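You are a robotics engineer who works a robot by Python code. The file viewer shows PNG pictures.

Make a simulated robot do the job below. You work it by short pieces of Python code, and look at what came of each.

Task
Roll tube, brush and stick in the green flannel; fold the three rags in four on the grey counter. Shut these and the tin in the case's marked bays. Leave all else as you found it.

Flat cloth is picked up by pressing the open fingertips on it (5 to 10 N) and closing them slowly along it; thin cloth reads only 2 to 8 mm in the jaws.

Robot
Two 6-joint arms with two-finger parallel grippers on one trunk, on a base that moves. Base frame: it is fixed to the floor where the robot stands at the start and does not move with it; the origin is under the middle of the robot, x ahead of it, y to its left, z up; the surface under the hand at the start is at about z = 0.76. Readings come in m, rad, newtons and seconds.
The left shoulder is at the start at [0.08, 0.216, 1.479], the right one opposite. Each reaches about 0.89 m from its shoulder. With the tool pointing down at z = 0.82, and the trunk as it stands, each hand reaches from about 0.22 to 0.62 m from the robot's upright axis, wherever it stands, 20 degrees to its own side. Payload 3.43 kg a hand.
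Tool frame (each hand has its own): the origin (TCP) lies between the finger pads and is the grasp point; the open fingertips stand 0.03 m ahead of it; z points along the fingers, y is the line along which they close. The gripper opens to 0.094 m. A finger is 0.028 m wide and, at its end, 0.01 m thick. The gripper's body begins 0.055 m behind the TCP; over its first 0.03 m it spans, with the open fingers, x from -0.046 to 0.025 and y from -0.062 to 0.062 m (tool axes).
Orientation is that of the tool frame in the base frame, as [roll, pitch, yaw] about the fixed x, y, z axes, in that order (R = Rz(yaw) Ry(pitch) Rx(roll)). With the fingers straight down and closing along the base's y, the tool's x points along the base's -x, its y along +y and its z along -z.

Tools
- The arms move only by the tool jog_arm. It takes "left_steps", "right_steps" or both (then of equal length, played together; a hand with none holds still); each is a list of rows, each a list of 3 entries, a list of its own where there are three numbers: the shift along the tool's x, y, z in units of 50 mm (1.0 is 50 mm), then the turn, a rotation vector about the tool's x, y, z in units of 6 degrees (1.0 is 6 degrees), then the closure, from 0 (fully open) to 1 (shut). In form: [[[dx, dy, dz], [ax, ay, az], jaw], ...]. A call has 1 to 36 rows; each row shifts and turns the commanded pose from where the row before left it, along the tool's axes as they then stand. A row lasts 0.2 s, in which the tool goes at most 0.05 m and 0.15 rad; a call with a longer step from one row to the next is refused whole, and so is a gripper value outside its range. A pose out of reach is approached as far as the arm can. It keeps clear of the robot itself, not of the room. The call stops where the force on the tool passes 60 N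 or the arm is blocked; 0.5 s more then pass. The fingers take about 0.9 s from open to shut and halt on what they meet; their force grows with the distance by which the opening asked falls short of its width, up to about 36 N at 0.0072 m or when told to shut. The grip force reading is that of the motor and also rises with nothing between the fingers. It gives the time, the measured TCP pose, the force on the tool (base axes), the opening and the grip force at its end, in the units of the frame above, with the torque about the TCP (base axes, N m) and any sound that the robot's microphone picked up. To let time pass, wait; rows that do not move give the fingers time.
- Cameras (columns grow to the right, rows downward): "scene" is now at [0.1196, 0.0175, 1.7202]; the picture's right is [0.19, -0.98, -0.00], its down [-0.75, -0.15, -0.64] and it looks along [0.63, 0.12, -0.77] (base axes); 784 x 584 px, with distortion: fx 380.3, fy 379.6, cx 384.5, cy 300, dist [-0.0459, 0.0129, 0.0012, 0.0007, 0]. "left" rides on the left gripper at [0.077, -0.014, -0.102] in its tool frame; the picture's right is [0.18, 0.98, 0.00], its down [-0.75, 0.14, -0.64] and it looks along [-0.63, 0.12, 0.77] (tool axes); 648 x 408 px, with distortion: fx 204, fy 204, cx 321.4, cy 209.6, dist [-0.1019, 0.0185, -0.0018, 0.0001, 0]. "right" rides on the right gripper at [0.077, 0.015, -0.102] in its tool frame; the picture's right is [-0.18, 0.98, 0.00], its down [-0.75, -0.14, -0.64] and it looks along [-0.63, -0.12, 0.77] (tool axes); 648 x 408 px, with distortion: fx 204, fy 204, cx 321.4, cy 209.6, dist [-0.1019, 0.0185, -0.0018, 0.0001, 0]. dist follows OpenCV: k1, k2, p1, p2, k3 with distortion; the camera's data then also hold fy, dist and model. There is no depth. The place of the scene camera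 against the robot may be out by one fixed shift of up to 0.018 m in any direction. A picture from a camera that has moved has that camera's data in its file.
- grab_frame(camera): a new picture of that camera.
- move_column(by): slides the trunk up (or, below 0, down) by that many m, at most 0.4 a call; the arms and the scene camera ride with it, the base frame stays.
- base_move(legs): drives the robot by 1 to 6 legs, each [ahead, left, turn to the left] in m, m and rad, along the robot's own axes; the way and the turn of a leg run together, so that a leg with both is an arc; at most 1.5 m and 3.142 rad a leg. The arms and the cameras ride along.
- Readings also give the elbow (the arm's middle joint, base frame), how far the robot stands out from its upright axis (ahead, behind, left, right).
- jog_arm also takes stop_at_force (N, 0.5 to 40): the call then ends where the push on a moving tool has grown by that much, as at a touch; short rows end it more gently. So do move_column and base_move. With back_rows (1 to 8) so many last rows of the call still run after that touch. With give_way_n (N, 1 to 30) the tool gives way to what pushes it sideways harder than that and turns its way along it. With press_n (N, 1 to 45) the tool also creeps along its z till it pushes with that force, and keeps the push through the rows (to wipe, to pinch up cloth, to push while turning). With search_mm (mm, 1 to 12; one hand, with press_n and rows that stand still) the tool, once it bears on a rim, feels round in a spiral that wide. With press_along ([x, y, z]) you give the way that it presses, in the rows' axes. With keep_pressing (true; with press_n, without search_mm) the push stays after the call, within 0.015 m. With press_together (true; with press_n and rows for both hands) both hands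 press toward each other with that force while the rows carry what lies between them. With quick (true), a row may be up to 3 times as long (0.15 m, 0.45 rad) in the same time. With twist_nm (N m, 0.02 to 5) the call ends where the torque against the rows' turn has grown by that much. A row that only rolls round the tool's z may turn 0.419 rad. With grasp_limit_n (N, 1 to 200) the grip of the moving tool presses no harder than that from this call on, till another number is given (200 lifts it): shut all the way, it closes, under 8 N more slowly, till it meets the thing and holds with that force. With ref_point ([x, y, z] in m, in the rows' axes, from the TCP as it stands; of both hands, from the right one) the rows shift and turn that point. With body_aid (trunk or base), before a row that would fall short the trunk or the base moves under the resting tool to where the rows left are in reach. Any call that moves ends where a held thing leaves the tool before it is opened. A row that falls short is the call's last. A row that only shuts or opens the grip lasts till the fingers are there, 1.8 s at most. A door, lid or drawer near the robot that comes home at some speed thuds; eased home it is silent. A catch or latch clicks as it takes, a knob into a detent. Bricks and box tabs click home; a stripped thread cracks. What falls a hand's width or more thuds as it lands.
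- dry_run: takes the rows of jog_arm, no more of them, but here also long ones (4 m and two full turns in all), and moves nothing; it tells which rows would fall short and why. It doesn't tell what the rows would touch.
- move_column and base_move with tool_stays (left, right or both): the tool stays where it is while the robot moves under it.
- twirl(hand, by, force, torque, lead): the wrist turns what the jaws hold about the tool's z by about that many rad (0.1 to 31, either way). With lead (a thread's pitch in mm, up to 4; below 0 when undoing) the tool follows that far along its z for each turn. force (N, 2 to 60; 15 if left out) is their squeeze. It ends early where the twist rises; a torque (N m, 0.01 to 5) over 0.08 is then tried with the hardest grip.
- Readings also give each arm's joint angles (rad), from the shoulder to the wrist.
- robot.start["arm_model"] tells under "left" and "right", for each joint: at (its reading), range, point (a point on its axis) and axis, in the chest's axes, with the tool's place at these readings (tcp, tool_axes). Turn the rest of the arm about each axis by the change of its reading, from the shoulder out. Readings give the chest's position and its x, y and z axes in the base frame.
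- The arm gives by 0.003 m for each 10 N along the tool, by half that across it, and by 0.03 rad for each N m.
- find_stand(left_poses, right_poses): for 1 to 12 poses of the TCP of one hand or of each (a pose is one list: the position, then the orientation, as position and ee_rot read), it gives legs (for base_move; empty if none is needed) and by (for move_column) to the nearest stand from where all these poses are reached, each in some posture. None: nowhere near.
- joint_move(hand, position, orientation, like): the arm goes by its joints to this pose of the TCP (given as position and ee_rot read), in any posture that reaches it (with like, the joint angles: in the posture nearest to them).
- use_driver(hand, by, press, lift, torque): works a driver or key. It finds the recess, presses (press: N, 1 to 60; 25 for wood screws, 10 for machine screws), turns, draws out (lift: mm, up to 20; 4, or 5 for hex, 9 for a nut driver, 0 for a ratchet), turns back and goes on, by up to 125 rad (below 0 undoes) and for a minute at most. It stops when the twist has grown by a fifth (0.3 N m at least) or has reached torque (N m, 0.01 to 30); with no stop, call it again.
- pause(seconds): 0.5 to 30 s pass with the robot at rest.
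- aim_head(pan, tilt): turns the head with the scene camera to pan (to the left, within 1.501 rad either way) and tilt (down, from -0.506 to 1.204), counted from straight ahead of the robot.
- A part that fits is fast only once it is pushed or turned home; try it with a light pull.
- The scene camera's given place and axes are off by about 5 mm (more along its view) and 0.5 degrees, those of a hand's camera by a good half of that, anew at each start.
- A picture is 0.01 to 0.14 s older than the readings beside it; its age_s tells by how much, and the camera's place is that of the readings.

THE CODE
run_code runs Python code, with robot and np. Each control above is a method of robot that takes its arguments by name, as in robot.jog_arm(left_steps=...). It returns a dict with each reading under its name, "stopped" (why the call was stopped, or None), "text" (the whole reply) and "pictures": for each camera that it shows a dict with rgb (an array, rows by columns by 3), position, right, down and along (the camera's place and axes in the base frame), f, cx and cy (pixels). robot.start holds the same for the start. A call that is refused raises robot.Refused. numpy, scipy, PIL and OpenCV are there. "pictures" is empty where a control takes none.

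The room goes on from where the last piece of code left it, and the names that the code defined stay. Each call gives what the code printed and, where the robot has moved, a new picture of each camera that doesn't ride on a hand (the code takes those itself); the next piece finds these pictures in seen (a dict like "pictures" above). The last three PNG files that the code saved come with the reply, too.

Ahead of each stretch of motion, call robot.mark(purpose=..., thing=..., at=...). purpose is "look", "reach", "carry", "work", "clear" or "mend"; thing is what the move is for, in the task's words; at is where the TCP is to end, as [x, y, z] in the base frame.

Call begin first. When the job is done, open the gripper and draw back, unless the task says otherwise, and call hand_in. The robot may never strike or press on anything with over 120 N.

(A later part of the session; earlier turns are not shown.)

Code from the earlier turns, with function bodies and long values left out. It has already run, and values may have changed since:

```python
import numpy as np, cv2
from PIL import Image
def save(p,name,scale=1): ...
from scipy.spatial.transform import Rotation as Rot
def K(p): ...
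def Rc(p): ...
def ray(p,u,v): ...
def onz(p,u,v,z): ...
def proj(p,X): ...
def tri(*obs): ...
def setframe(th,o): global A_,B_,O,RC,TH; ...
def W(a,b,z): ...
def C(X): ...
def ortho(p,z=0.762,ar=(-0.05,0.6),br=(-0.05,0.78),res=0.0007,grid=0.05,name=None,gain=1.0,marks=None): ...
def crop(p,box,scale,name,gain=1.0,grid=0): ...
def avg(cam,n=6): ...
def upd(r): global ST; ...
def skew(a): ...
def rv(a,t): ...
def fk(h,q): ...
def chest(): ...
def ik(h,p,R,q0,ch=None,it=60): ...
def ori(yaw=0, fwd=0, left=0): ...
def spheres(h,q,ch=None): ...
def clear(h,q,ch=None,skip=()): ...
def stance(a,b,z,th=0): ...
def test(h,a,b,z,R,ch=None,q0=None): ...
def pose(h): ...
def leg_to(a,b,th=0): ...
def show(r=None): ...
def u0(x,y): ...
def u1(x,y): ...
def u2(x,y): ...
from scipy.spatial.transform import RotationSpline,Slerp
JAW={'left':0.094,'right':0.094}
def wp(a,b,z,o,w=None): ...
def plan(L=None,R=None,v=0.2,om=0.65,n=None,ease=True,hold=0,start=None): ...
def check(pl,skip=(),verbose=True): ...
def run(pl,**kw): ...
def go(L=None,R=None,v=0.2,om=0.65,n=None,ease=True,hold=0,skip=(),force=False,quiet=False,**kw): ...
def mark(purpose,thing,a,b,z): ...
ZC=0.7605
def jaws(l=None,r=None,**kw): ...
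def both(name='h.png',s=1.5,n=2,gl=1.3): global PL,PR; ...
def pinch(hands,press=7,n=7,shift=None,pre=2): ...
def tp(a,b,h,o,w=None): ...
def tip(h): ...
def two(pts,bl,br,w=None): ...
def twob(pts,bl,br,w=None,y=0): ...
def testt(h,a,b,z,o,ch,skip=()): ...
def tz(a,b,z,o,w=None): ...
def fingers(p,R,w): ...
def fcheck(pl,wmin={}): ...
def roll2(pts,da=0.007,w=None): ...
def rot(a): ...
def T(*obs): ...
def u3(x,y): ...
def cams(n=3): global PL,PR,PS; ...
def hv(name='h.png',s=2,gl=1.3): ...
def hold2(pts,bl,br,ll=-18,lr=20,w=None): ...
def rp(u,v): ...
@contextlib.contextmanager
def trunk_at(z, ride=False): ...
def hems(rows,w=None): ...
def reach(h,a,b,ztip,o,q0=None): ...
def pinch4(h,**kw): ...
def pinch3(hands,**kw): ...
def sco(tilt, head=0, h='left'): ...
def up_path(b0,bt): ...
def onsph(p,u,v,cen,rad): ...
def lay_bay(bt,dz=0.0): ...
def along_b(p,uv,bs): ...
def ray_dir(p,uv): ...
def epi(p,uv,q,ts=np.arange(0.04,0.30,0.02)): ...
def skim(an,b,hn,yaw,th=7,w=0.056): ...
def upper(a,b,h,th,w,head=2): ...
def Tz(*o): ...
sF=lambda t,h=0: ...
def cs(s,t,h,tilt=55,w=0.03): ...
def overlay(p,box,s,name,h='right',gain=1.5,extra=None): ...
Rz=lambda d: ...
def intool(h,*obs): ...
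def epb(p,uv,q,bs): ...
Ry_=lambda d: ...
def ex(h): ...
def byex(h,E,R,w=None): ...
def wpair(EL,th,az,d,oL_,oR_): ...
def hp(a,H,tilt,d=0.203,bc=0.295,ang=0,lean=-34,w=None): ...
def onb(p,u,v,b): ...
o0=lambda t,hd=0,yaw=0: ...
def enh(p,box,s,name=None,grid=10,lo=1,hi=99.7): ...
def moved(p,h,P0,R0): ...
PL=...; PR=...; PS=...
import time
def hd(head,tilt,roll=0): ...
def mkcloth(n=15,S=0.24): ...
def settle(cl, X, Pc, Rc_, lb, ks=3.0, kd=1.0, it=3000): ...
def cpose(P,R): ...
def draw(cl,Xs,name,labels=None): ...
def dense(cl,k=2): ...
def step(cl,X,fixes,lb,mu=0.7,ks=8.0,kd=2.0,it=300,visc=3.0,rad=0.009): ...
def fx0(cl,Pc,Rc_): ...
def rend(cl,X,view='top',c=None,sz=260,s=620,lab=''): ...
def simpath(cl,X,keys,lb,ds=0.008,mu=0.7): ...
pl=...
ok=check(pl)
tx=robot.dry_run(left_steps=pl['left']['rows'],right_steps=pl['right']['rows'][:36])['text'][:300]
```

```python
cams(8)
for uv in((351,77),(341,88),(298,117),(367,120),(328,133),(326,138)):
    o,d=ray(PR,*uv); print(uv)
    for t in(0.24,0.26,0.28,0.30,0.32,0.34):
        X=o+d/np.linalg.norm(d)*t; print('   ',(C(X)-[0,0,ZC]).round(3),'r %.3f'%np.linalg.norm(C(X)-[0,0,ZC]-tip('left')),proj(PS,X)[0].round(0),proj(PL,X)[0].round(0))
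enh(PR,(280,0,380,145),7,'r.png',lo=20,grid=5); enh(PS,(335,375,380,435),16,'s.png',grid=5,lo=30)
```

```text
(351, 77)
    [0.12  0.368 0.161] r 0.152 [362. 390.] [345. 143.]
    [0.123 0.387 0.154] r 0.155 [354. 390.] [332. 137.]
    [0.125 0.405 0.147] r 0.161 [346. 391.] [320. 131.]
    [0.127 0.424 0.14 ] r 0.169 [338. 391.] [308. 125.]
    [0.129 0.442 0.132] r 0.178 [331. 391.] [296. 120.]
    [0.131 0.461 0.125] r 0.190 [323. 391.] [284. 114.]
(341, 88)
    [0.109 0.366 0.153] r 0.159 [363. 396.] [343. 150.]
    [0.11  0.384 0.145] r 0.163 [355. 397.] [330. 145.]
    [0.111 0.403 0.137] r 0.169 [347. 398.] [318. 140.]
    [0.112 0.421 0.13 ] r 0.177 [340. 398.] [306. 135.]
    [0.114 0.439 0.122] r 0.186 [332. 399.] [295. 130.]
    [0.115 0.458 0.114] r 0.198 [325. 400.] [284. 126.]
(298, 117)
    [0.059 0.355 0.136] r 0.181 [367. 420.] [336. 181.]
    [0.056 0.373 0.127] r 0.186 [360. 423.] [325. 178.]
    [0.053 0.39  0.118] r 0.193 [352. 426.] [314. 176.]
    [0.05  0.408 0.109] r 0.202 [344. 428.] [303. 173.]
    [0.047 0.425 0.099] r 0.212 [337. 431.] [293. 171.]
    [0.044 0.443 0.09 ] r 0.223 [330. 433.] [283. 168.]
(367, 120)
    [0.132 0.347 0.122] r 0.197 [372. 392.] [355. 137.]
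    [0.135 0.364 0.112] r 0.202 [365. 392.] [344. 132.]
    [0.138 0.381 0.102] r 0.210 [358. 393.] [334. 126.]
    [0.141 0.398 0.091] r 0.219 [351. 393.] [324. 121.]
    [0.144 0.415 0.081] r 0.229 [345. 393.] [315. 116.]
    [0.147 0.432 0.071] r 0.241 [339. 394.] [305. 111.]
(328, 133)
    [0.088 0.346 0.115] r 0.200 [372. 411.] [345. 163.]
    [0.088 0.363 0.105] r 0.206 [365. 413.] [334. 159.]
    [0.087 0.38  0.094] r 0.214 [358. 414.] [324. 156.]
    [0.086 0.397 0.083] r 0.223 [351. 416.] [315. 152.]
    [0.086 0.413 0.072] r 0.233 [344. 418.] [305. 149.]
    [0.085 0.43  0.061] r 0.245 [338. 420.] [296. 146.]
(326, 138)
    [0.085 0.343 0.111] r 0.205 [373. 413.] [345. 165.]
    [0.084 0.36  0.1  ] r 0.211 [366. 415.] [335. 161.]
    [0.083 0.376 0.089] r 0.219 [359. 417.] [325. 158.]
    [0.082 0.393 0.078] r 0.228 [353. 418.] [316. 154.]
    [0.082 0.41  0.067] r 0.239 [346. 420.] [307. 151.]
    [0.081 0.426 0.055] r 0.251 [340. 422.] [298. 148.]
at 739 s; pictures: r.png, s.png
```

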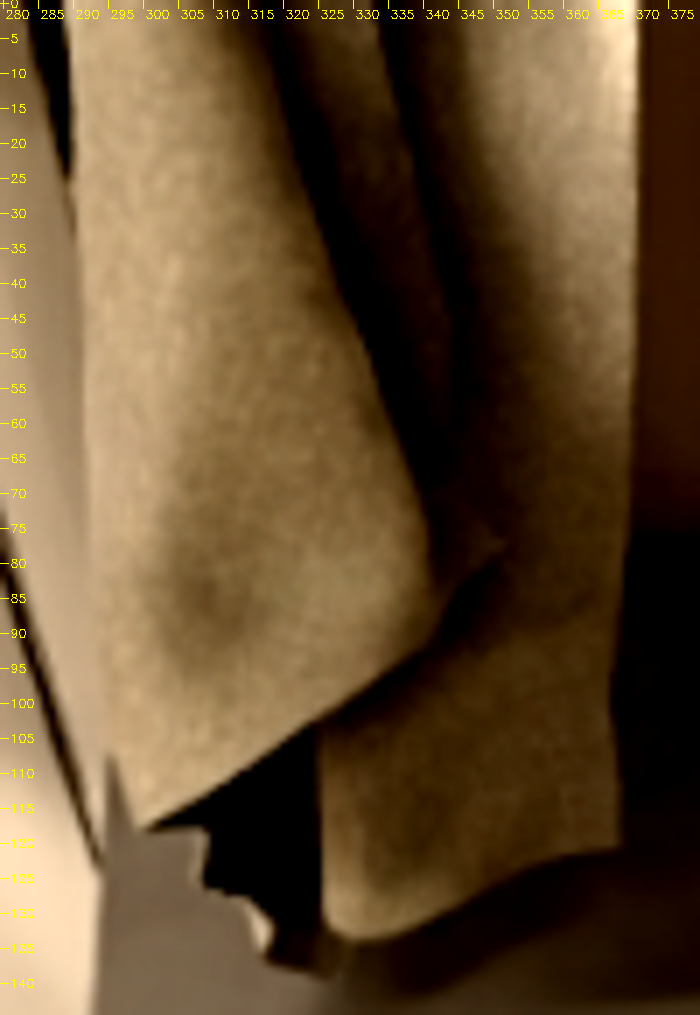

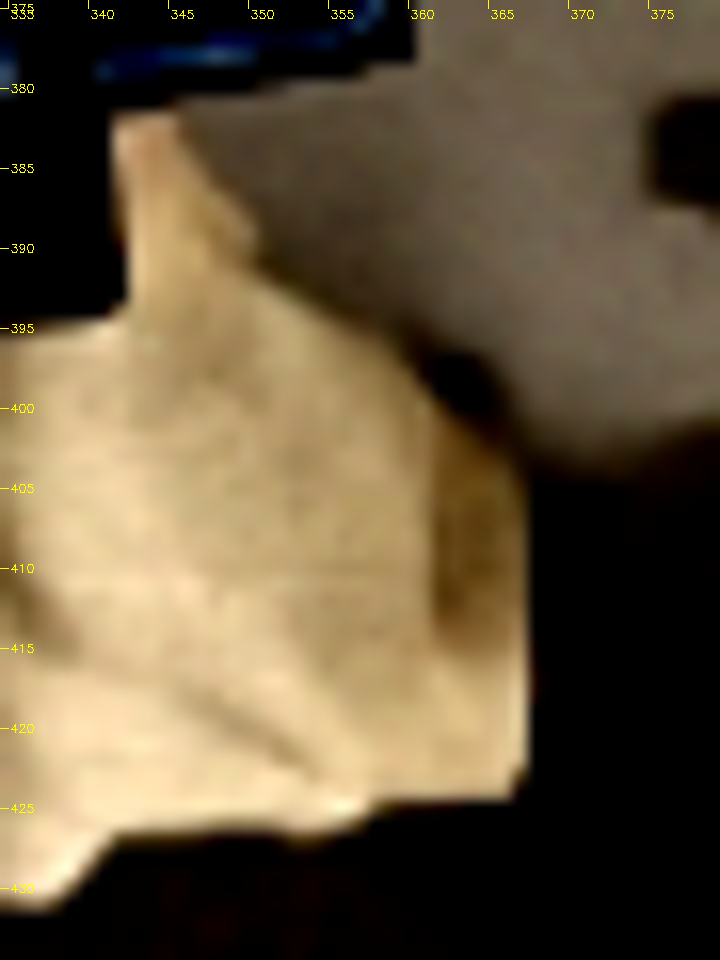

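```python
P,R=pose('left')
for t in(0.12,0.135,0.15):
    o,d=ray(PL,386,146); X=o+d/np.linalg.norm(d)*t; print((C(X)-[0,0,ZC]).round(3),(R.T@(X-P)).round(3))
def hr(head,lean,roll=0): return Rz(head-90)@ori(-90+roll,0,lean)
N=22; w=np.ones(N); w[:3]=[0.35,0.6,0.85]; w[-5:]=[0.85,0.7,0.5,0.35,0.2]; w=w/w.sum()*295
plr=plan(R=[tp(0.04,0.255,0.23,hr(78,66),0.036),tp(0.015,0.27,0.30,hr(68,58),0.032)],n=N)
rowsL=[[[0,0,0],[0,0,-x/6],1.0] for x in w]; Rs_=[R@Rot.from_euler('z',-x,degrees=True).as_matrix() for x in np.r_[0,np.cumsum(w)]]
pl={'left':dict(rows=rowsL,P=[P]*(N+1),R=Rs_),'right':plr['right']}
ok=check(pl); tx=robot.dry_run(left_steps=rowsL,right_steps=pl['right']['rows'])['text'][:300]; print(ok,tx,w.max())
```

```text
[0.132 0.388 0.343] [0.041 0.029 0.004]
[0.132 0.382 0.329] [0.037 0.034 0.017]
[0.132 0.376 0.315] [0.032 0.039 0.031]
left rows 22 ikerr 0.0001@19 clear (0.071, 'cam-cfront', 0) dq 0.28 qend [-0.42 -0.05  2.23 -0.12 -1.91  2.51]
right rows 22 ikerr 0.0001@22 clear (0.11, 'cam-shelf', 3) dq 0.10 qend [ 0.09 -0.47  2.22  0.96 -1.42  1.89]
arm-arm (0.113, 'cam', 'cam', 17)
True every row is in reach 16.032608695652172
at 739 s; pictures: scene
```

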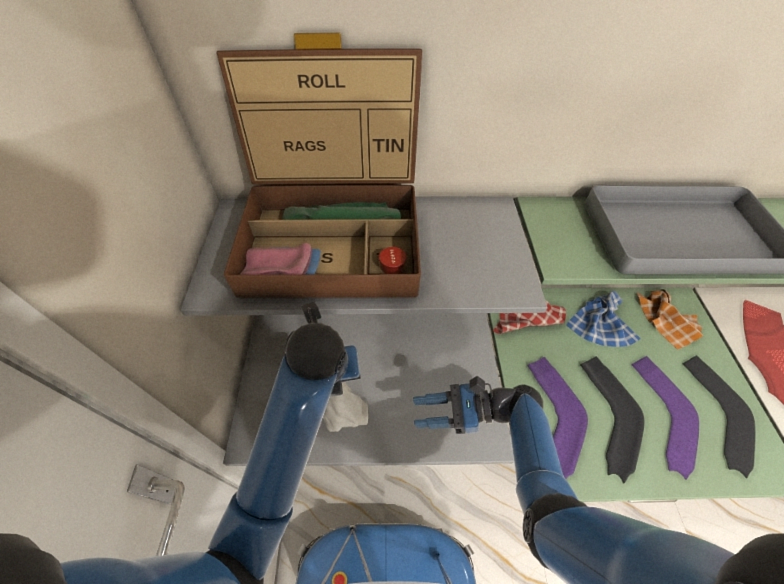

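```python
mark('reach','white rag',0.005,0.247,ZC+0.316)
run(pl); show(); time.sleep(2.5); cams(5)
enh(PR,(200,0,420,260),4,'r.png'); enh(PS,(300,350,430,470),8,'s.png',grid=5); enh(PL,(220,40,440,260),4.5,'l.png')
```

```text
t=744.3 stopped=None
 left C=[0.087  0.41   1.0939] w=0.0092 gf=31.6 F=[-1.9  2.1  1.6]
 right C=[0.005  0.2465 1.0764] w=0.0317 gf=0.1 F=[-3.  0. -3.]
 chest [-0.327  0.316  1.503]
 left joints allow a turn about the tool's z of: [5.411, -0.349]
 right joints allow a turn about the tool's z of: [1.047, -4.887]
at 747 s; pictures: scene, r.png, s.png, l.png
```

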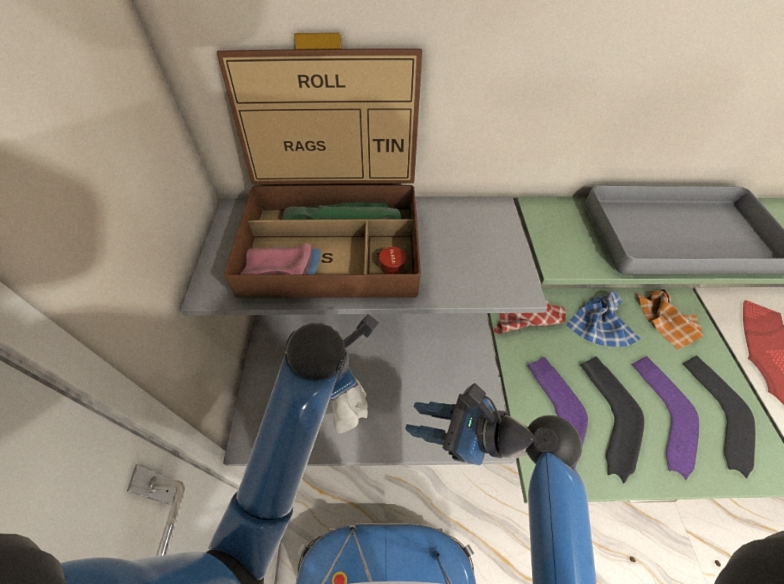

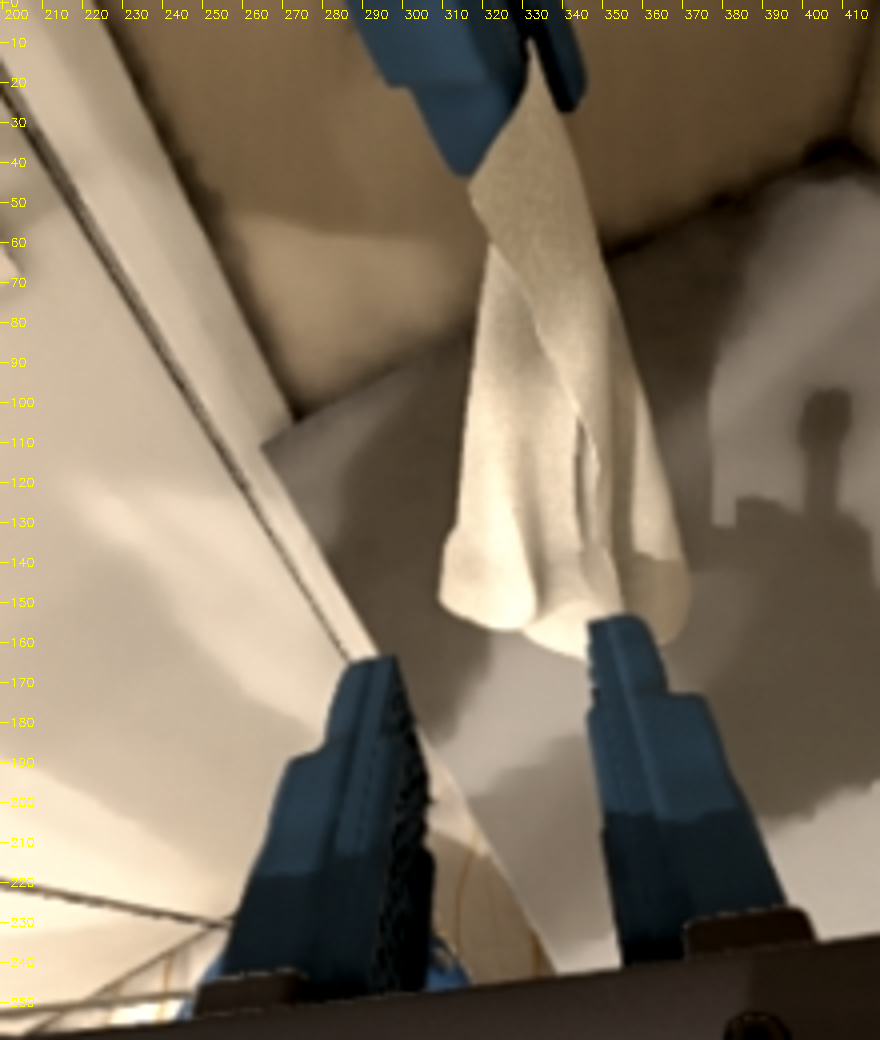

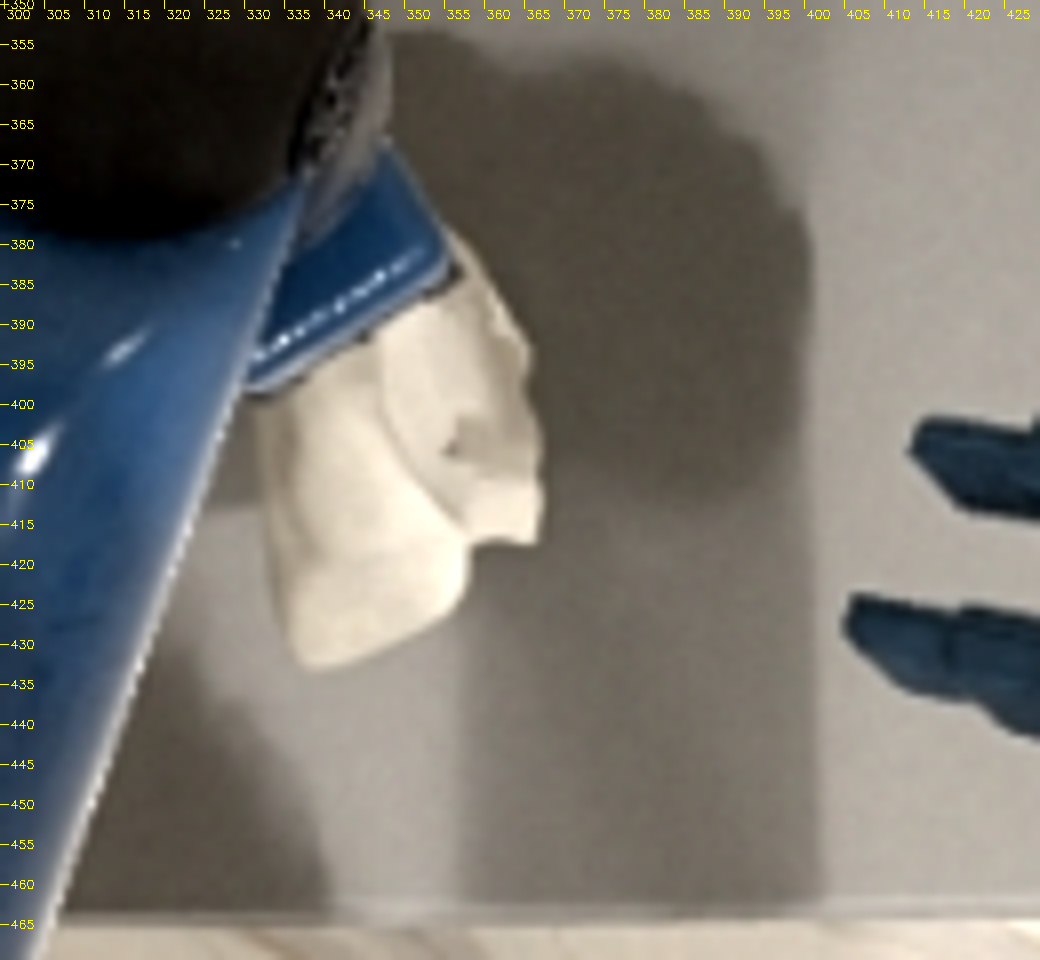

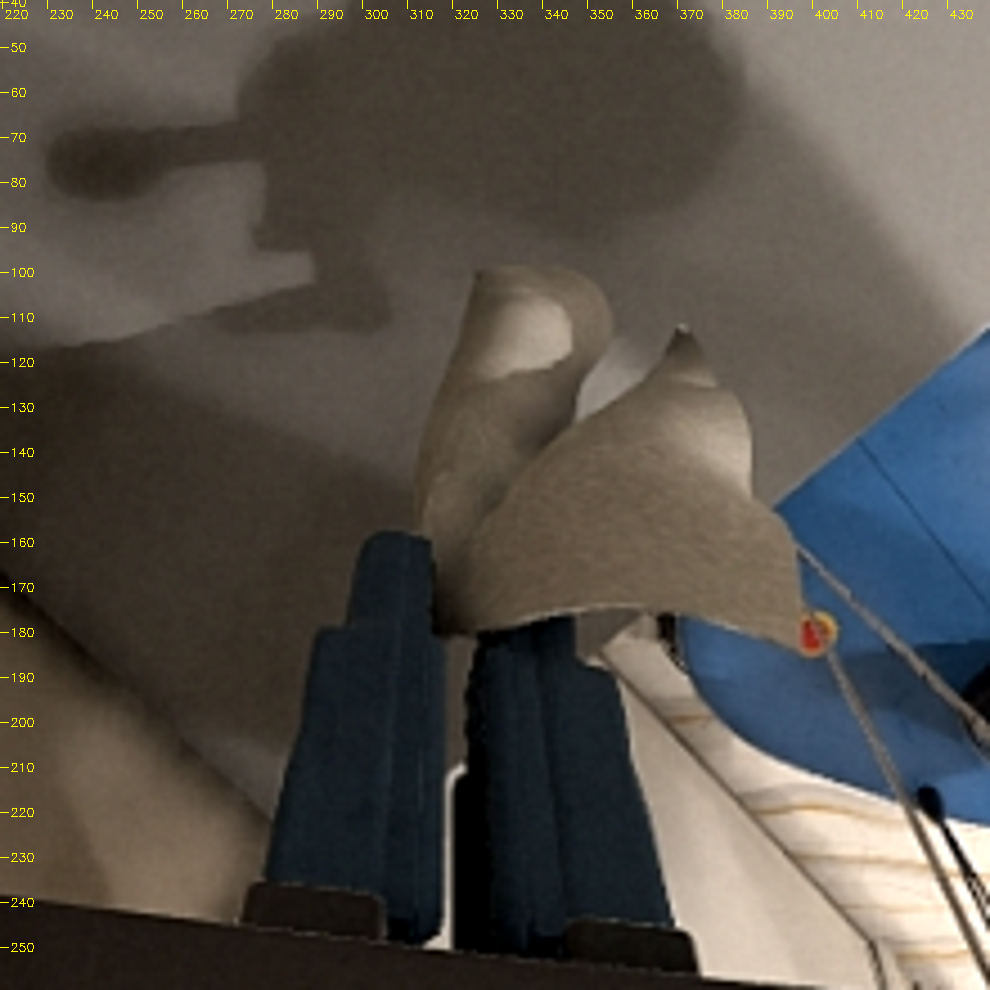

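```python
print('A',intool('left',(PR,317,47),(PL,399,184)))
def best(p,uv,q,poly):
    o,d=ray(p,*uv); ts=np.linspace(0.08,0.45,800); Xs=o+np.outer(ts,d/np.linalg.norm(d)); U=proj(q,Xs)
    poly=np.array(poly,float); pp=np.vstack([np.linspace(poly[i],poly[i+1],40) for i in range(len(poly)-1)])
    D=np.linalg.norm(U[:,None]-pp[None],axis=2).min(1); i=D.argmin(); return (C(Xs[i])-[0,0,ZC]).round(3),round(D[i],1)
topL=[(399,184),(380,178),(362,174),(345,175),(325,180)]
for uv in((322,37),(327,28),(331,18),(332,10)): print('AD',uv,best(PR,uv,PL,topL))
sideL=[(399,184),(396,160),(387,150),(386,135),(379,124),(371,112)]
for uv in((322,60),(334,80),(345,105),(349,130)): print('AB',uv,best(PR,uv,PL,sideL))
print('B',T((PL,371,112),(PS,366,417))); print(tip('left'))
```

```text
A (array([0.0229, 0.0429, 0.001 ]), array([0.065, 0.367, 0.326]), [0.0016, 0.0016])
AD (322, 37) (array([0.076, 0.377, 0.324]), np.float64(0.2))
AD (327, 28) (array([0.088, 0.389, 0.322]), np.float64(0.0))
AD (331, 18) (array([0.091, 0.387, 0.33 ]), np.float64(3.3))
AD (332, 10) (array([0.092, 0.385, 0.337]), np.float64(2.8))
AB (322, 60) (array([0.068, 0.365, 0.313]), np.float64(0.3))
AB (334, 80) (array([0.077, 0.363, 0.289]), np.float64(0.1))
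AB (345, 105) (array([0.084, 0.358, 0.256]), np.float64(0.1))
AB (349, 130) (array([0.088, 0.358, 0.21 ]), np.float64(0.1))
B (array([0.097, 0.361, 0.045]), [0.0016, 0.0016])
[0.0957 0.41   0.3047]
at 747 s; pictures: none, as the robot has not moved
```

```python
def gpts(h,w):
    B=[]
    for s in(-1,1):
        for (z0,z1,t,xx) in((0.008,0.03,0.010,0.014),(-0.03,0.008,0.017,0.015),(-0.055,-0.03,0.021,0.017)):
            B.append(((-xx,xx),sorted((s*w/2,s*(w/2+t))),(z0,z1)))
    B.append(((-0.046,0.025),(-0.062,0.062),(-0.115,-0.055)))
    yy=-0.014 if h=='left' else 0.014
    B.append(((0.055,0.105),(yy-0.022,yy+0.022),(-0.135,-0.09)))
    B.append(((-0.045,0.045),(-0.045,0.045),(-0.22,-0.115)))
    B=np.array(B,float); pts=[]
    for b in B:
        g=[np.linspace(lo,hi,max(2,int((hi-lo)/0.005)+1)) for lo,hi in b]; G=np.stack(np.meshgrid(*g),-1).reshape(-1,3)
        pts.append(G[((np.abs(G-b[:,0])<1e-9)|(np.abs(G-b[:,1])<1e-9)).any(1)])
    return B,np.vstack(pts)
def gclear(PLf,RLf,wl,PRt,RRt,wr):
    B,_=gpts('left',wl); _,p=gpts('right',wr); q=(p@RRt.T+PRt-PLf)@RLf
    d=np.linalg.norm(np.maximum(0,np.maximum(B[None,:,:,0]-q[:,None],q[:,None]-B[None,:,:,1])),axis=2); k=np.unravel_index(d.argmin(),d.shape)
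    return round(d.min(),4),int(k[1]),p[k[0]].round(3)
Aw=W(0.065,0.367,ZC+0.326); Pl,Rl=pose('left')
def atcorner(Xw,R,x,z,w,y=0): return (Xw-R@[x,y,z],R,w)
for head,lean,roll in((45,80,0),(58,80,0),(58,80,-12),(58,80,12),(70,80,0),(58,72,0),(58,88,0),(70,72,0)):
    Rr=hr(head,lean)@Rot.from_euler('z',roll,degrees=True).as_matrix(); t=atcorner(Aw,Rr,0.011,0.013,0.026)
    pl=plan(R=[atcorner(Aw,Rr,0.011,0.05,0.026),t])
    print(head,lean,roll,gclear(Pl,Rl,0.009,t[0],Rr,0.026),'AD',(Rr.T@(W(0.088,0.389,ZC+0.322)-t[0])).round(3),'AB',(Rr.T@(W(0.077,0.363,ZC+0.289)-t[0])).round(3),robot.dry_run(right_steps=pl['right']['rows'])['text'][:120])
```

```text
45 80 0 (np.float64(0.0073), 4, array([ 0.014, -0.013,  0.03 ])) AD [0.013 0.001 0.045] AB [-0.024  0.011  0.025] every row is in reach
58 80 0 (np.float64(0.0112), 4, array([ 0.014, -0.013,  0.03 ])) AD [0.012 0.008 0.044] AB [-0.025  0.012  0.022] every row is in reach
58 80 -12 (np.float64(0.0118), 4, array([0.014, 0.013, 0.03 ])) AD [0.011 0.008 0.044] AB [-0.027  0.005  0.022] every row is in reach
58 80 12 (np.float64(0.0098), 4, array([ 0.014, -0.013,  0.03 ])) AD [0.014 0.007 0.044] AB [-0.022  0.019  0.022] every row is in reach
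70 80 0 (np.float64(0.0079), 4, array([0.014, 0.013, 0.03 ])) AD [0.012 0.014 0.042] AB [-0.025  0.013  0.02 ] every row is in reach
58 72 0 (np.float64(0.0119), 4, array([ 0.014, -0.013,  0.03 ])) AD [0.017 0.008 0.044] AB [-0.023  0.012  0.027] every row is in reach
58 88 0 (np.float64(0.0108), 4, array([ 0.014, -0.013,  0.03 ])) AD [0.008 0.008 0.044] AB [-0.026  0.012  0.017] every row is in reach
70 72 0 (np.float64(0.0077), 4, array([0.014, 0.013, 0.03 ])) AD [0.016 0.014 0.041] AB [-0.024  0.013  0.025] every row is in reach
at 748 s; pictures: scene
```

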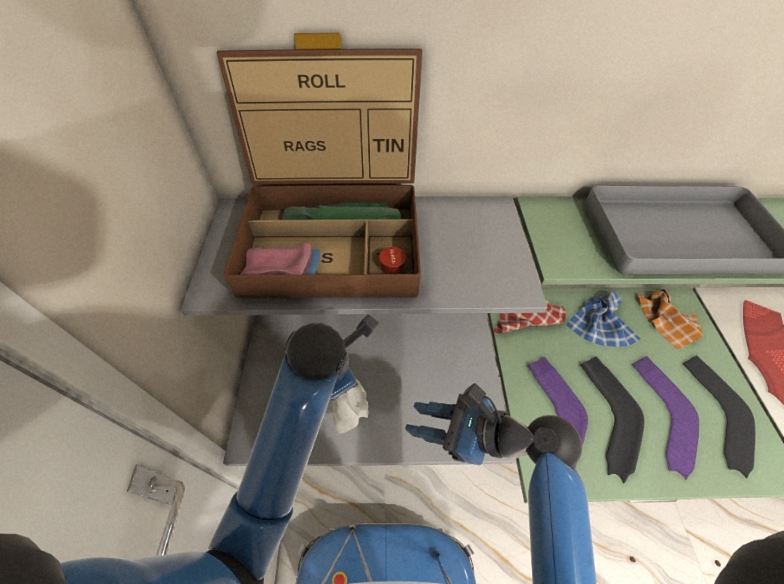

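```python
for lean in(60,64,68):
    Rr=hr(58,lean)@Rot.from_euler('z',-12,degrees=True).as_matrix(); t=atcorner(Aw,Rr,0.007,0.011,0.026); print(lean,gclear(Pl,Rl,0.009,t[0],Rr,0.026))
Rr=hr(58,68)@Rot.from_euler('z',-12,degrees=True).as_matrix()
t=atcorner(Aw,Rr,0.007,0.042,0.026,y=-0.002); mark('reach','white rag',*C(t[0]))
go(R=[t],v=0.08,om=0.4,hold=1); cams(5)
overlay(PR,(250,40,400,230),5,'r.png',h='right',gain=1.1); enh(PL,(290,90,500,270),4.5,'l.png')
```

```text
60 (np.float64(0.0069), 8, array([ 0.105,  0.009, -0.09 ]))
64 (np.float64(0.0091), 4, array([0.014, 0.013, 0.03 ]))
68 (np.float64(0.0094), 4, array([0.014, 0.013, 0.03 ]))
right rows 8 ikerr 0.0000@5 clear (0.129, 'body-shelf', 7) dq 0.10 qend [-0.34 -0.42  2.16  0.87 -0.86  1.98]
arm-arm (0.067, 'body', 'cam', 7)
t=749.8 stopped=None
 left C=[0.0872 0.4098 1.094 ] w=0.0092 gf=31.8 F=[-1.8  2.2  1.8]
 right C=[0.0463 0.3302 1.0963] w=0.0257 gf=0.0 F=[-2.4  0.2 -2.1]
 chest [-0.328  0.316  1.503]
 right joints allow a turn about the tool's z of: [1.047, -4.887]
at 750 s; pictures: scene, r.png, l.png
```

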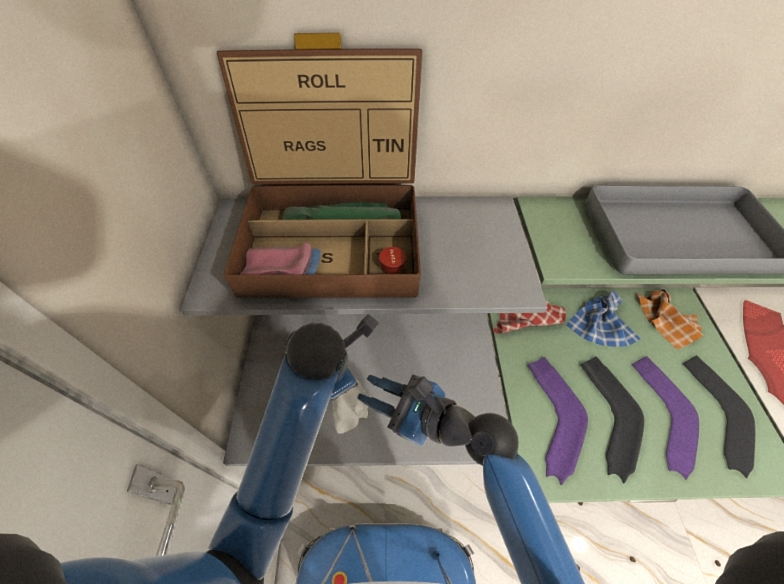

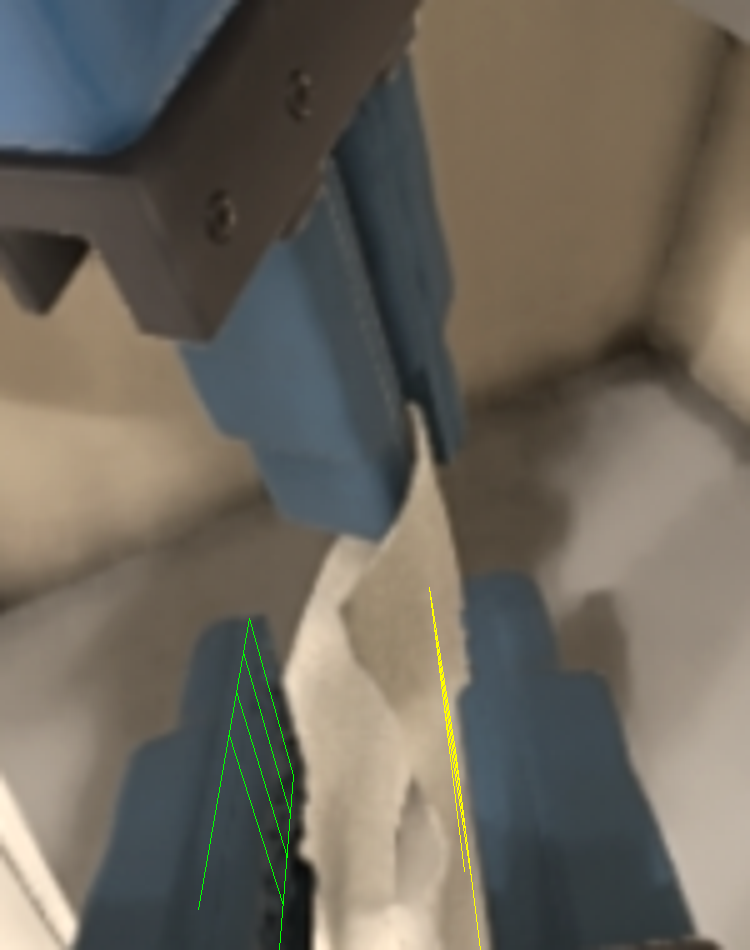

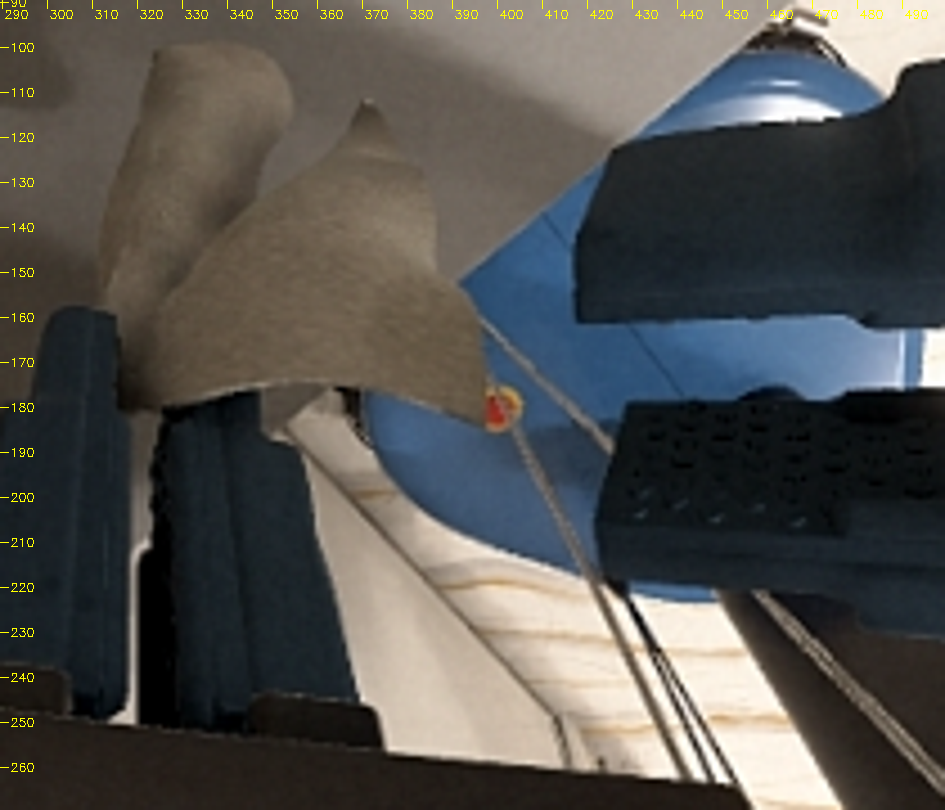

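```python
q=intool('right',(PR,318,161),(PL,399,184)); print(q)
P,R=pose('right'); dP=q[0]-np.array([0.007,-0.002,0.011]); print(dP,gclear(*pose('left'),0.009,P+R@dP,R,0.022))
go(R=[(P+R@dP,R,0.022)],v=0.04,hold=1,quiet=True); show(); cams(5)
overlay(PR,(250,40,400,230),5,'r.png',h='right',gain=1.1); enh(PL,(290,90,500,270),4.5,'l.png')
```

```text
(array([ 0.0084, -0.0016,  0.0412]), array([0.065, 0.367, 0.328]), [0.0011, 0.0011])
[0.0014 0.0004 0.0302] (np.float64(0.0084), 4, array([ 0.014, -0.011,  0.03 ]))
t=751.2 stopped=None
 left C=[0.0872 0.4099 1.094 ] w=0.0092 gf=32.0 F=[-1.8  2.2  1.7]
 right C=[0.0607 0.3548 1.0862] w=0.0227 gf=0.1 F=[-3.3  0.1 -1.3]
 chest [-0.327  0.316  1.503]
 right joints allow a turn about the tool's z of: [0.873, -5.061]
at 751 s; pictures: scene, r.png, l.png
```

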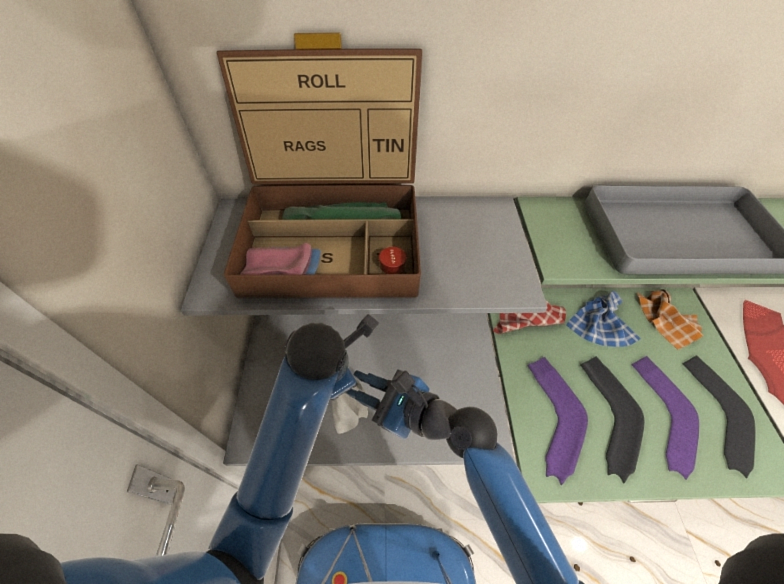

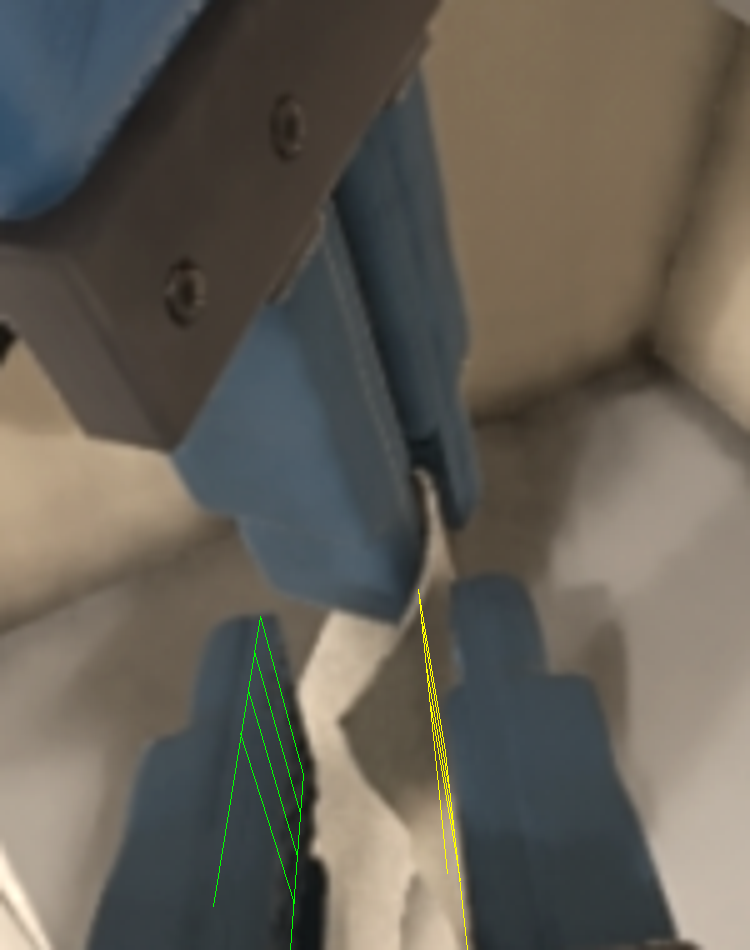

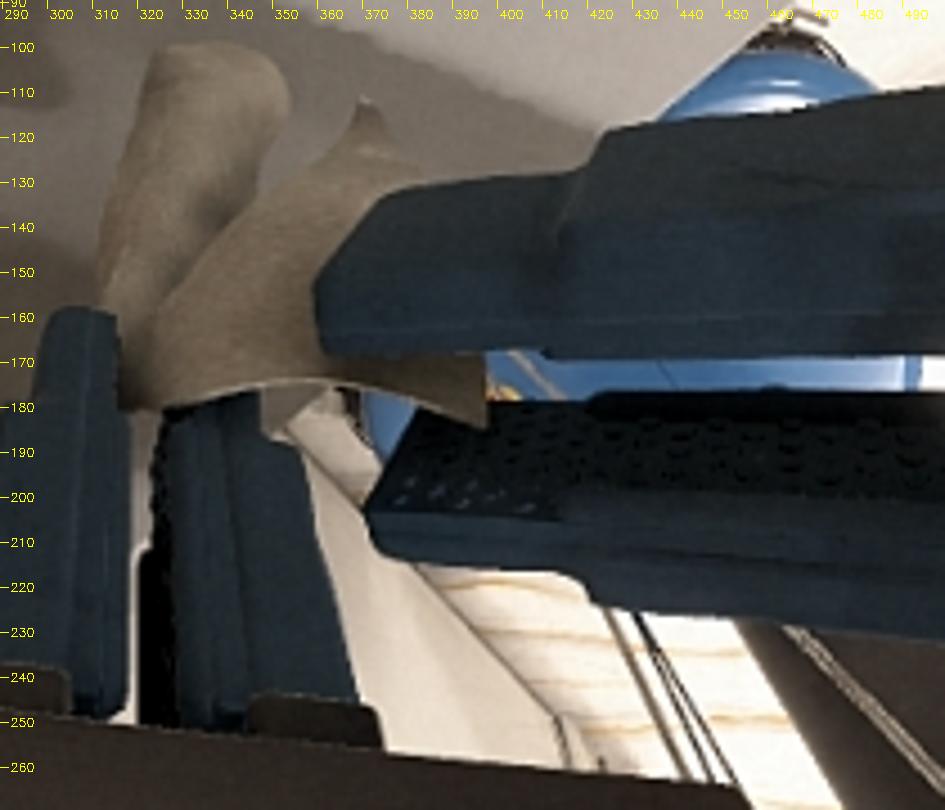

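```python
mark('work','white rag',*C(pose('right')[0]))
upd(robot.jog_arm(right_steps=[[[0,0.003/0.05,0],[0,0,0],1-0.0227/0.094],[[0,0,0],[0,0,0],1.0]])); JAW['right']=0.0; show(); cams(4)
overlay(PR,(250,40,400,230),5,'r.png',h='right',gain=1.1); enh(PL,(290,90,500,270),4.5,'l.png')
```

```text
t=752.0 stopped=None
 left C=[0.0868 0.4099 1.094 ] w=0.0092 gf=32.3 F=[-3.3  2.7  0.9]
 right C=[0.0642 0.353  1.087 ] w=0.0018 gf=35.8 F=[-3.  -3.1 -1.1]
 chest [-0.328  0.316  1.503]
 right joints allow a turn about the tool's z of: [0.873, -5.061]
at 752 s; pictures: scene, r.png, l.png
```

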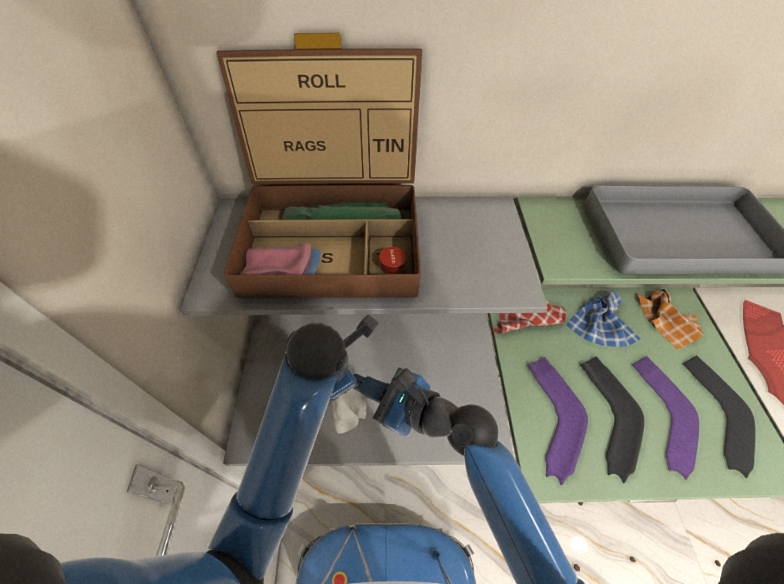

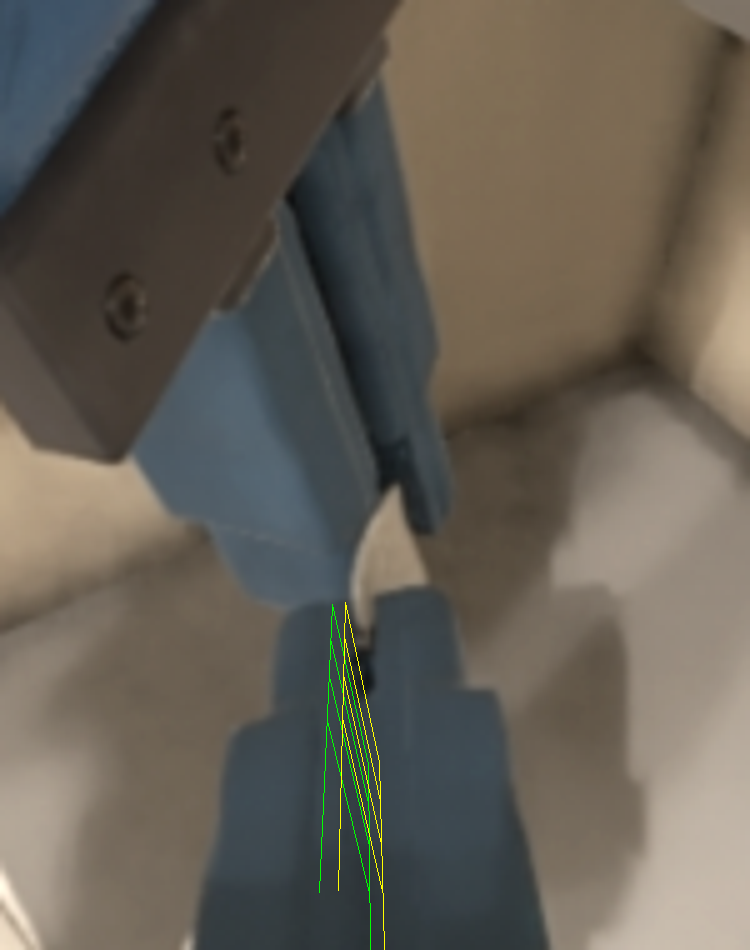

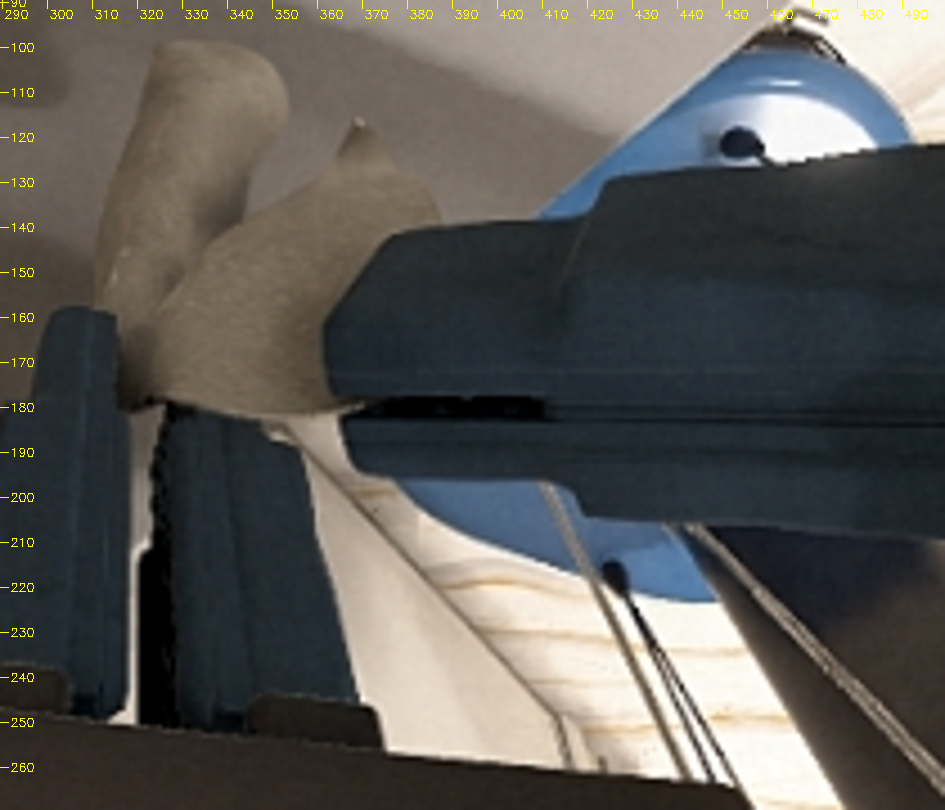

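```python
Pl,Rl=pose('left'); Pr,Rr=pose('right')
rel0=Rl.T@Rr; e1=np.array([0.011,0,0.03]); e2=np.array([-0.014,0,0.03]); l1=np.array([0.014,0.002,0.006]); l2=np.array([0.014,0,0.03])
p0=Rl.T@(Pr+Rr@e1-Pl); print('exit in left',p0.round(4),'lower',(Rl.T@(Pr+Rr@e2-Pl)).round(4),'z',rel0[:,2].round(2),'x',rel0[:,0].round(2))
print(np.linalg.norm(p0-l1),np.linalg.norm(Rl.T@(Pr+Rr@e2-Pl)-l2))
al=np.radians(10); zr=np.array([-np.cos(al),0,np.sin(al)]); xr=np.array([-np.sin(al),0,-np.cos(al)]); rel1=np.c_[xr,np.cross(zr,xr),zr]
print('twist',np.degrees(Rot.from_matrix(rel0.T@rel1).magnitude()))
d0=np.linalg.norm(p0-l1); p1=l1+np.array([d0-0.003,-0.002,-0.001])
RlF=ori(90,16,-68); hF=W(0.085,0.315,ZC+0.325); h0=Pl+Rl@l1
Ls=[];Rs=[]
for t in np.linspace(0,1,9)[1:]:
    Rt=Slerp([0,1],Rot.from_matrix([Rl,RlF]))(t).as_matrix(); Pt=h0+(hF-h0)*t-Rt@l1
    rel=Slerp([0,1],Rot.from_matrix([rel0,rel1]))(t).as_matrix()
    v=(p0-l1)*(1-t)+(p1-l1)*t; v=v/np.linalg.norm(v)*(d0-0.003*min(1,3*t)); p=l1+v
    Rrt=Rt@rel; Prt=Pt+Rt@p-Rrt@e1; Ls.append((Pt,Rt,None)); Rs.append((Prt,Rrt,None))
    print(round(t,2),gclear(Pt,Rt,0.009,Prt,Rrt,0.002),round(np.linalg.norm(Rt.T@(Prt+Rrt@e2-Pt)-l2),4))
pl=plan(L=Ls,R=Rs,v=0.07,om=0.4,hold=2); ok=check(pl); tx=robot.dry_run(left_steps=pl['left']['rows'],right_steps=pl['right']['rows'])['text'][:300]; print(ok,tx,(RC.T@Rrt).round(2))
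```

```text
exit in left [0.019  0.0238 0.0057] lower [0.0238 0.0354 0.0273] z [-0.46 -0.73  0.5 ] x [-0.19 -0.47 -0.86]
0.02231250396501557 0.036855475770220684
twist 62.55446262078757
0.12 (np.float64(0.0047), 4, array([ 0.014, -0.001,  0.03 ])) 0.0347
0.25 (np.float64(0.0048), 4, array([ 0.014, -0.011,  0.03 ])) 0.0325
0.38 (np.float64(0.005), 4, array([ 0.014, -0.011,  0.03 ])) 0.0306
0.5 (np.float64(0.0079), 4, array([ 0.014, -0.011,  0.03 ])) 0.0292
0.62 (np.float64(0.0114), 4, array([ 0.014, -0.011,  0.03 ])) 0.0277
0.75 (np.float64(0.0142), 4, array([ 0.014, -0.011,  0.03 ])) 0.0262
0.88 (np.float64(0.0162), 4, array([ 0.014, -0.011,  0.03 ])) 0.0248
1.0 (np.float64(0.0177), 4, array([ 0.014, -0.011,  0.03 ])) 0.0235
left rows 18 ikerr 0.0000@10 clear (0.069, 'body-shelf', 16) dq 0.09 qend [-0.09 -0.22  1.93  1.13 -1.27  1.74]
right rows 18 ikerr 0.0453@16 clear (0.054, 'body-cfront', 16) dq 0.10 qend [-0.42  0.16  2.13  0.21 -2.01  1.85]
arm-arm (0.028, 'cam', 'cam', 11)
False right hand would fall short: row 15 (row 15: joint 5 at its end (1 is at the shoulder); short by 0.003 m and 0.052 rad; no clear posture reaches the last pose from here; it does with the base -0.2 m ahead and 0.0 to the left; it does with the tool turned by [0.122, -0.227, -0.017] rad about the base [[-0.27  0.96  0.05]
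 [ 0.94  0.26  0.21]
 [ 0.19  0.1  -0.98]]
at 752 s; pictures: scene
```

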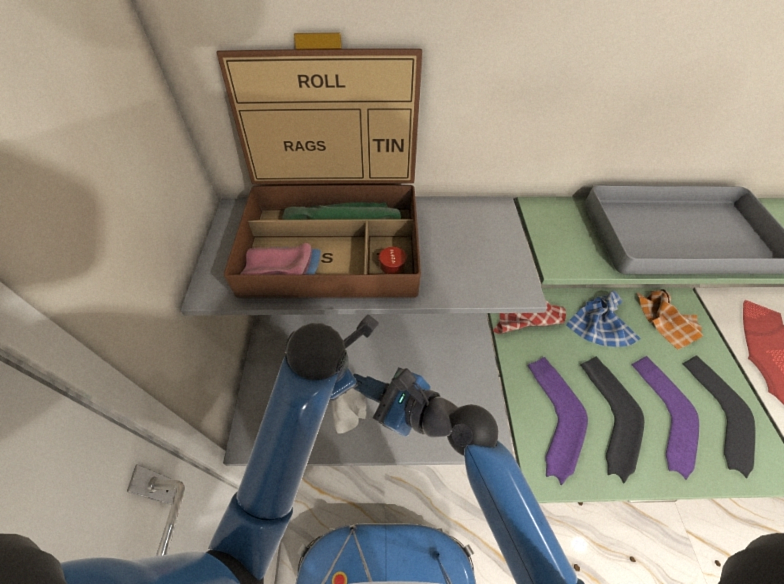

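```python
def tiltf(deg): return RC@Rot.from_euler('y',-deg,degrees=True).as_matrix()@RC.T
RlF=tiltf(15)@ori(90,0,-64); hF=W(0.09,0.31,ZC+0.32); p1=l1+np.array([d0-0.001,-0.002,-0.001])
Ls=[];Rs=[]
for t in np.linspace(0,1,9)[1:]:
    Rt=Slerp([0,1],Rot.from_matrix([Rl,RlF]))(t).as_matrix(); Pt=h0+(hF-h0)*t-Rt@l1
    rel=Slerp([0,1],Rot.from_matrix([rel0,rel1]))(t).as_matrix(); s=min(1,1.3*t)
    v=(p0-l1)*(1-s)+(p1-l1)*s; v=v/np.linalg.norm(v)*(d0-0.001*min(1,3*t)); p=l1+v
    Rrt=Rt@rel; Prt=Pt+Rt@p-Rrt@e1; Ls.append((Pt,Rt,None)); Rs.append((Prt,Rrt,None))
    print(round(t,2),gclear(Pt,Rt,0.009,Prt,Rrt,0.002),round(np.linalg.norm(Rt.T@(Prt+Rrt@e2-Pt)-l2),4))
pl=plan(L=Ls,R=Rs,v=0.07,om=0.4,hold=2); ok=check(pl); tx=robot.dry_run(left_steps=pl['left']['rows'],right_steps=pl['right']['rows'])['text'][:300]; print(ok,tx,(RC.T@Rrt).round(2))
if ok and 'every row' in tx:
    mark('mend','white rag',*C(Prt)); run(pl,); show(); time.sleep(2); cams(5)
    enh(PR,(200,20,440,260),4,'r.png'); enh(PS,(300,350,450,480),7,'s.png',grid=5); enh(PL,(200,40,440,280),4,'l.png')
```

```text
0.12 (np.float64(0.0061), 4, array([ 0.014, -0.011,  0.03 ])) 0.0355
0.25 (np.float64(0.0056), 4, array([ 0.014, -0.011,  0.03 ])) 0.034
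0.38 (np.float64(0.0085), 4, array([ 0.014, -0.011,  0.03 ])) 0.0322
0.5 (np.float64(0.0125), 4, array([ 0.014, -0.011,  0.03 ])) 0.0305
0.62 (np.float64(0.0152), 4, array([ 0.014, -0.011,  0.03 ])) 0.0287
0.75 (np.float64(0.0167), 4, array([ 0.014, -0.011,  0.03 ])) 0.0272
0.88 (np.float64(0.0182), 4, array([ 0.014, -0.011,  0.03 ])) 0.0264
1.0 (np.float64(0.0197), 1, array([0.014, 0.011, 0.03 ])) 0.0255
left rows 19 ikerr 0.0000@8 clear (0.043, 'body-shelf', 17) dq 0.08 qend [-0.08 -0.1   1.85  1.1  -1.46  1.53]
right rows 19 ikerr 0.0001@17 clear (0.091, 'body-shelf', 10) dq 0.08 qend [-0.42 -0.    2.27  0.16 -1.91  2.04]
arm-arm (0.028, 'cam', 'cam', 11)
True every row is in reach [[-0.07  0.97  0.25]
 [ 0.96  0.    0.28]
 [ 0.27  0.26 -0.93]]
t=756.3 stopped=None
 left C=[0.0961 0.3216 1.0719] w=0.0095 gf=33.3 F=[2.2 0.8 0.2]
 right C=[0.0805 0.283  1.1251] w=0.0018 gf=35.8 F=[-0.7 -1.2 -0.3]
 chest [-0.327  0.317  1.503]
 left joints allow a turn about the tool's z of: [4.538, -1.396]
 right joints allow a turn about the tool's z of: [0.873, -4.887]
at 759 s; pictures: scene, r.png, s.png, l.png
```

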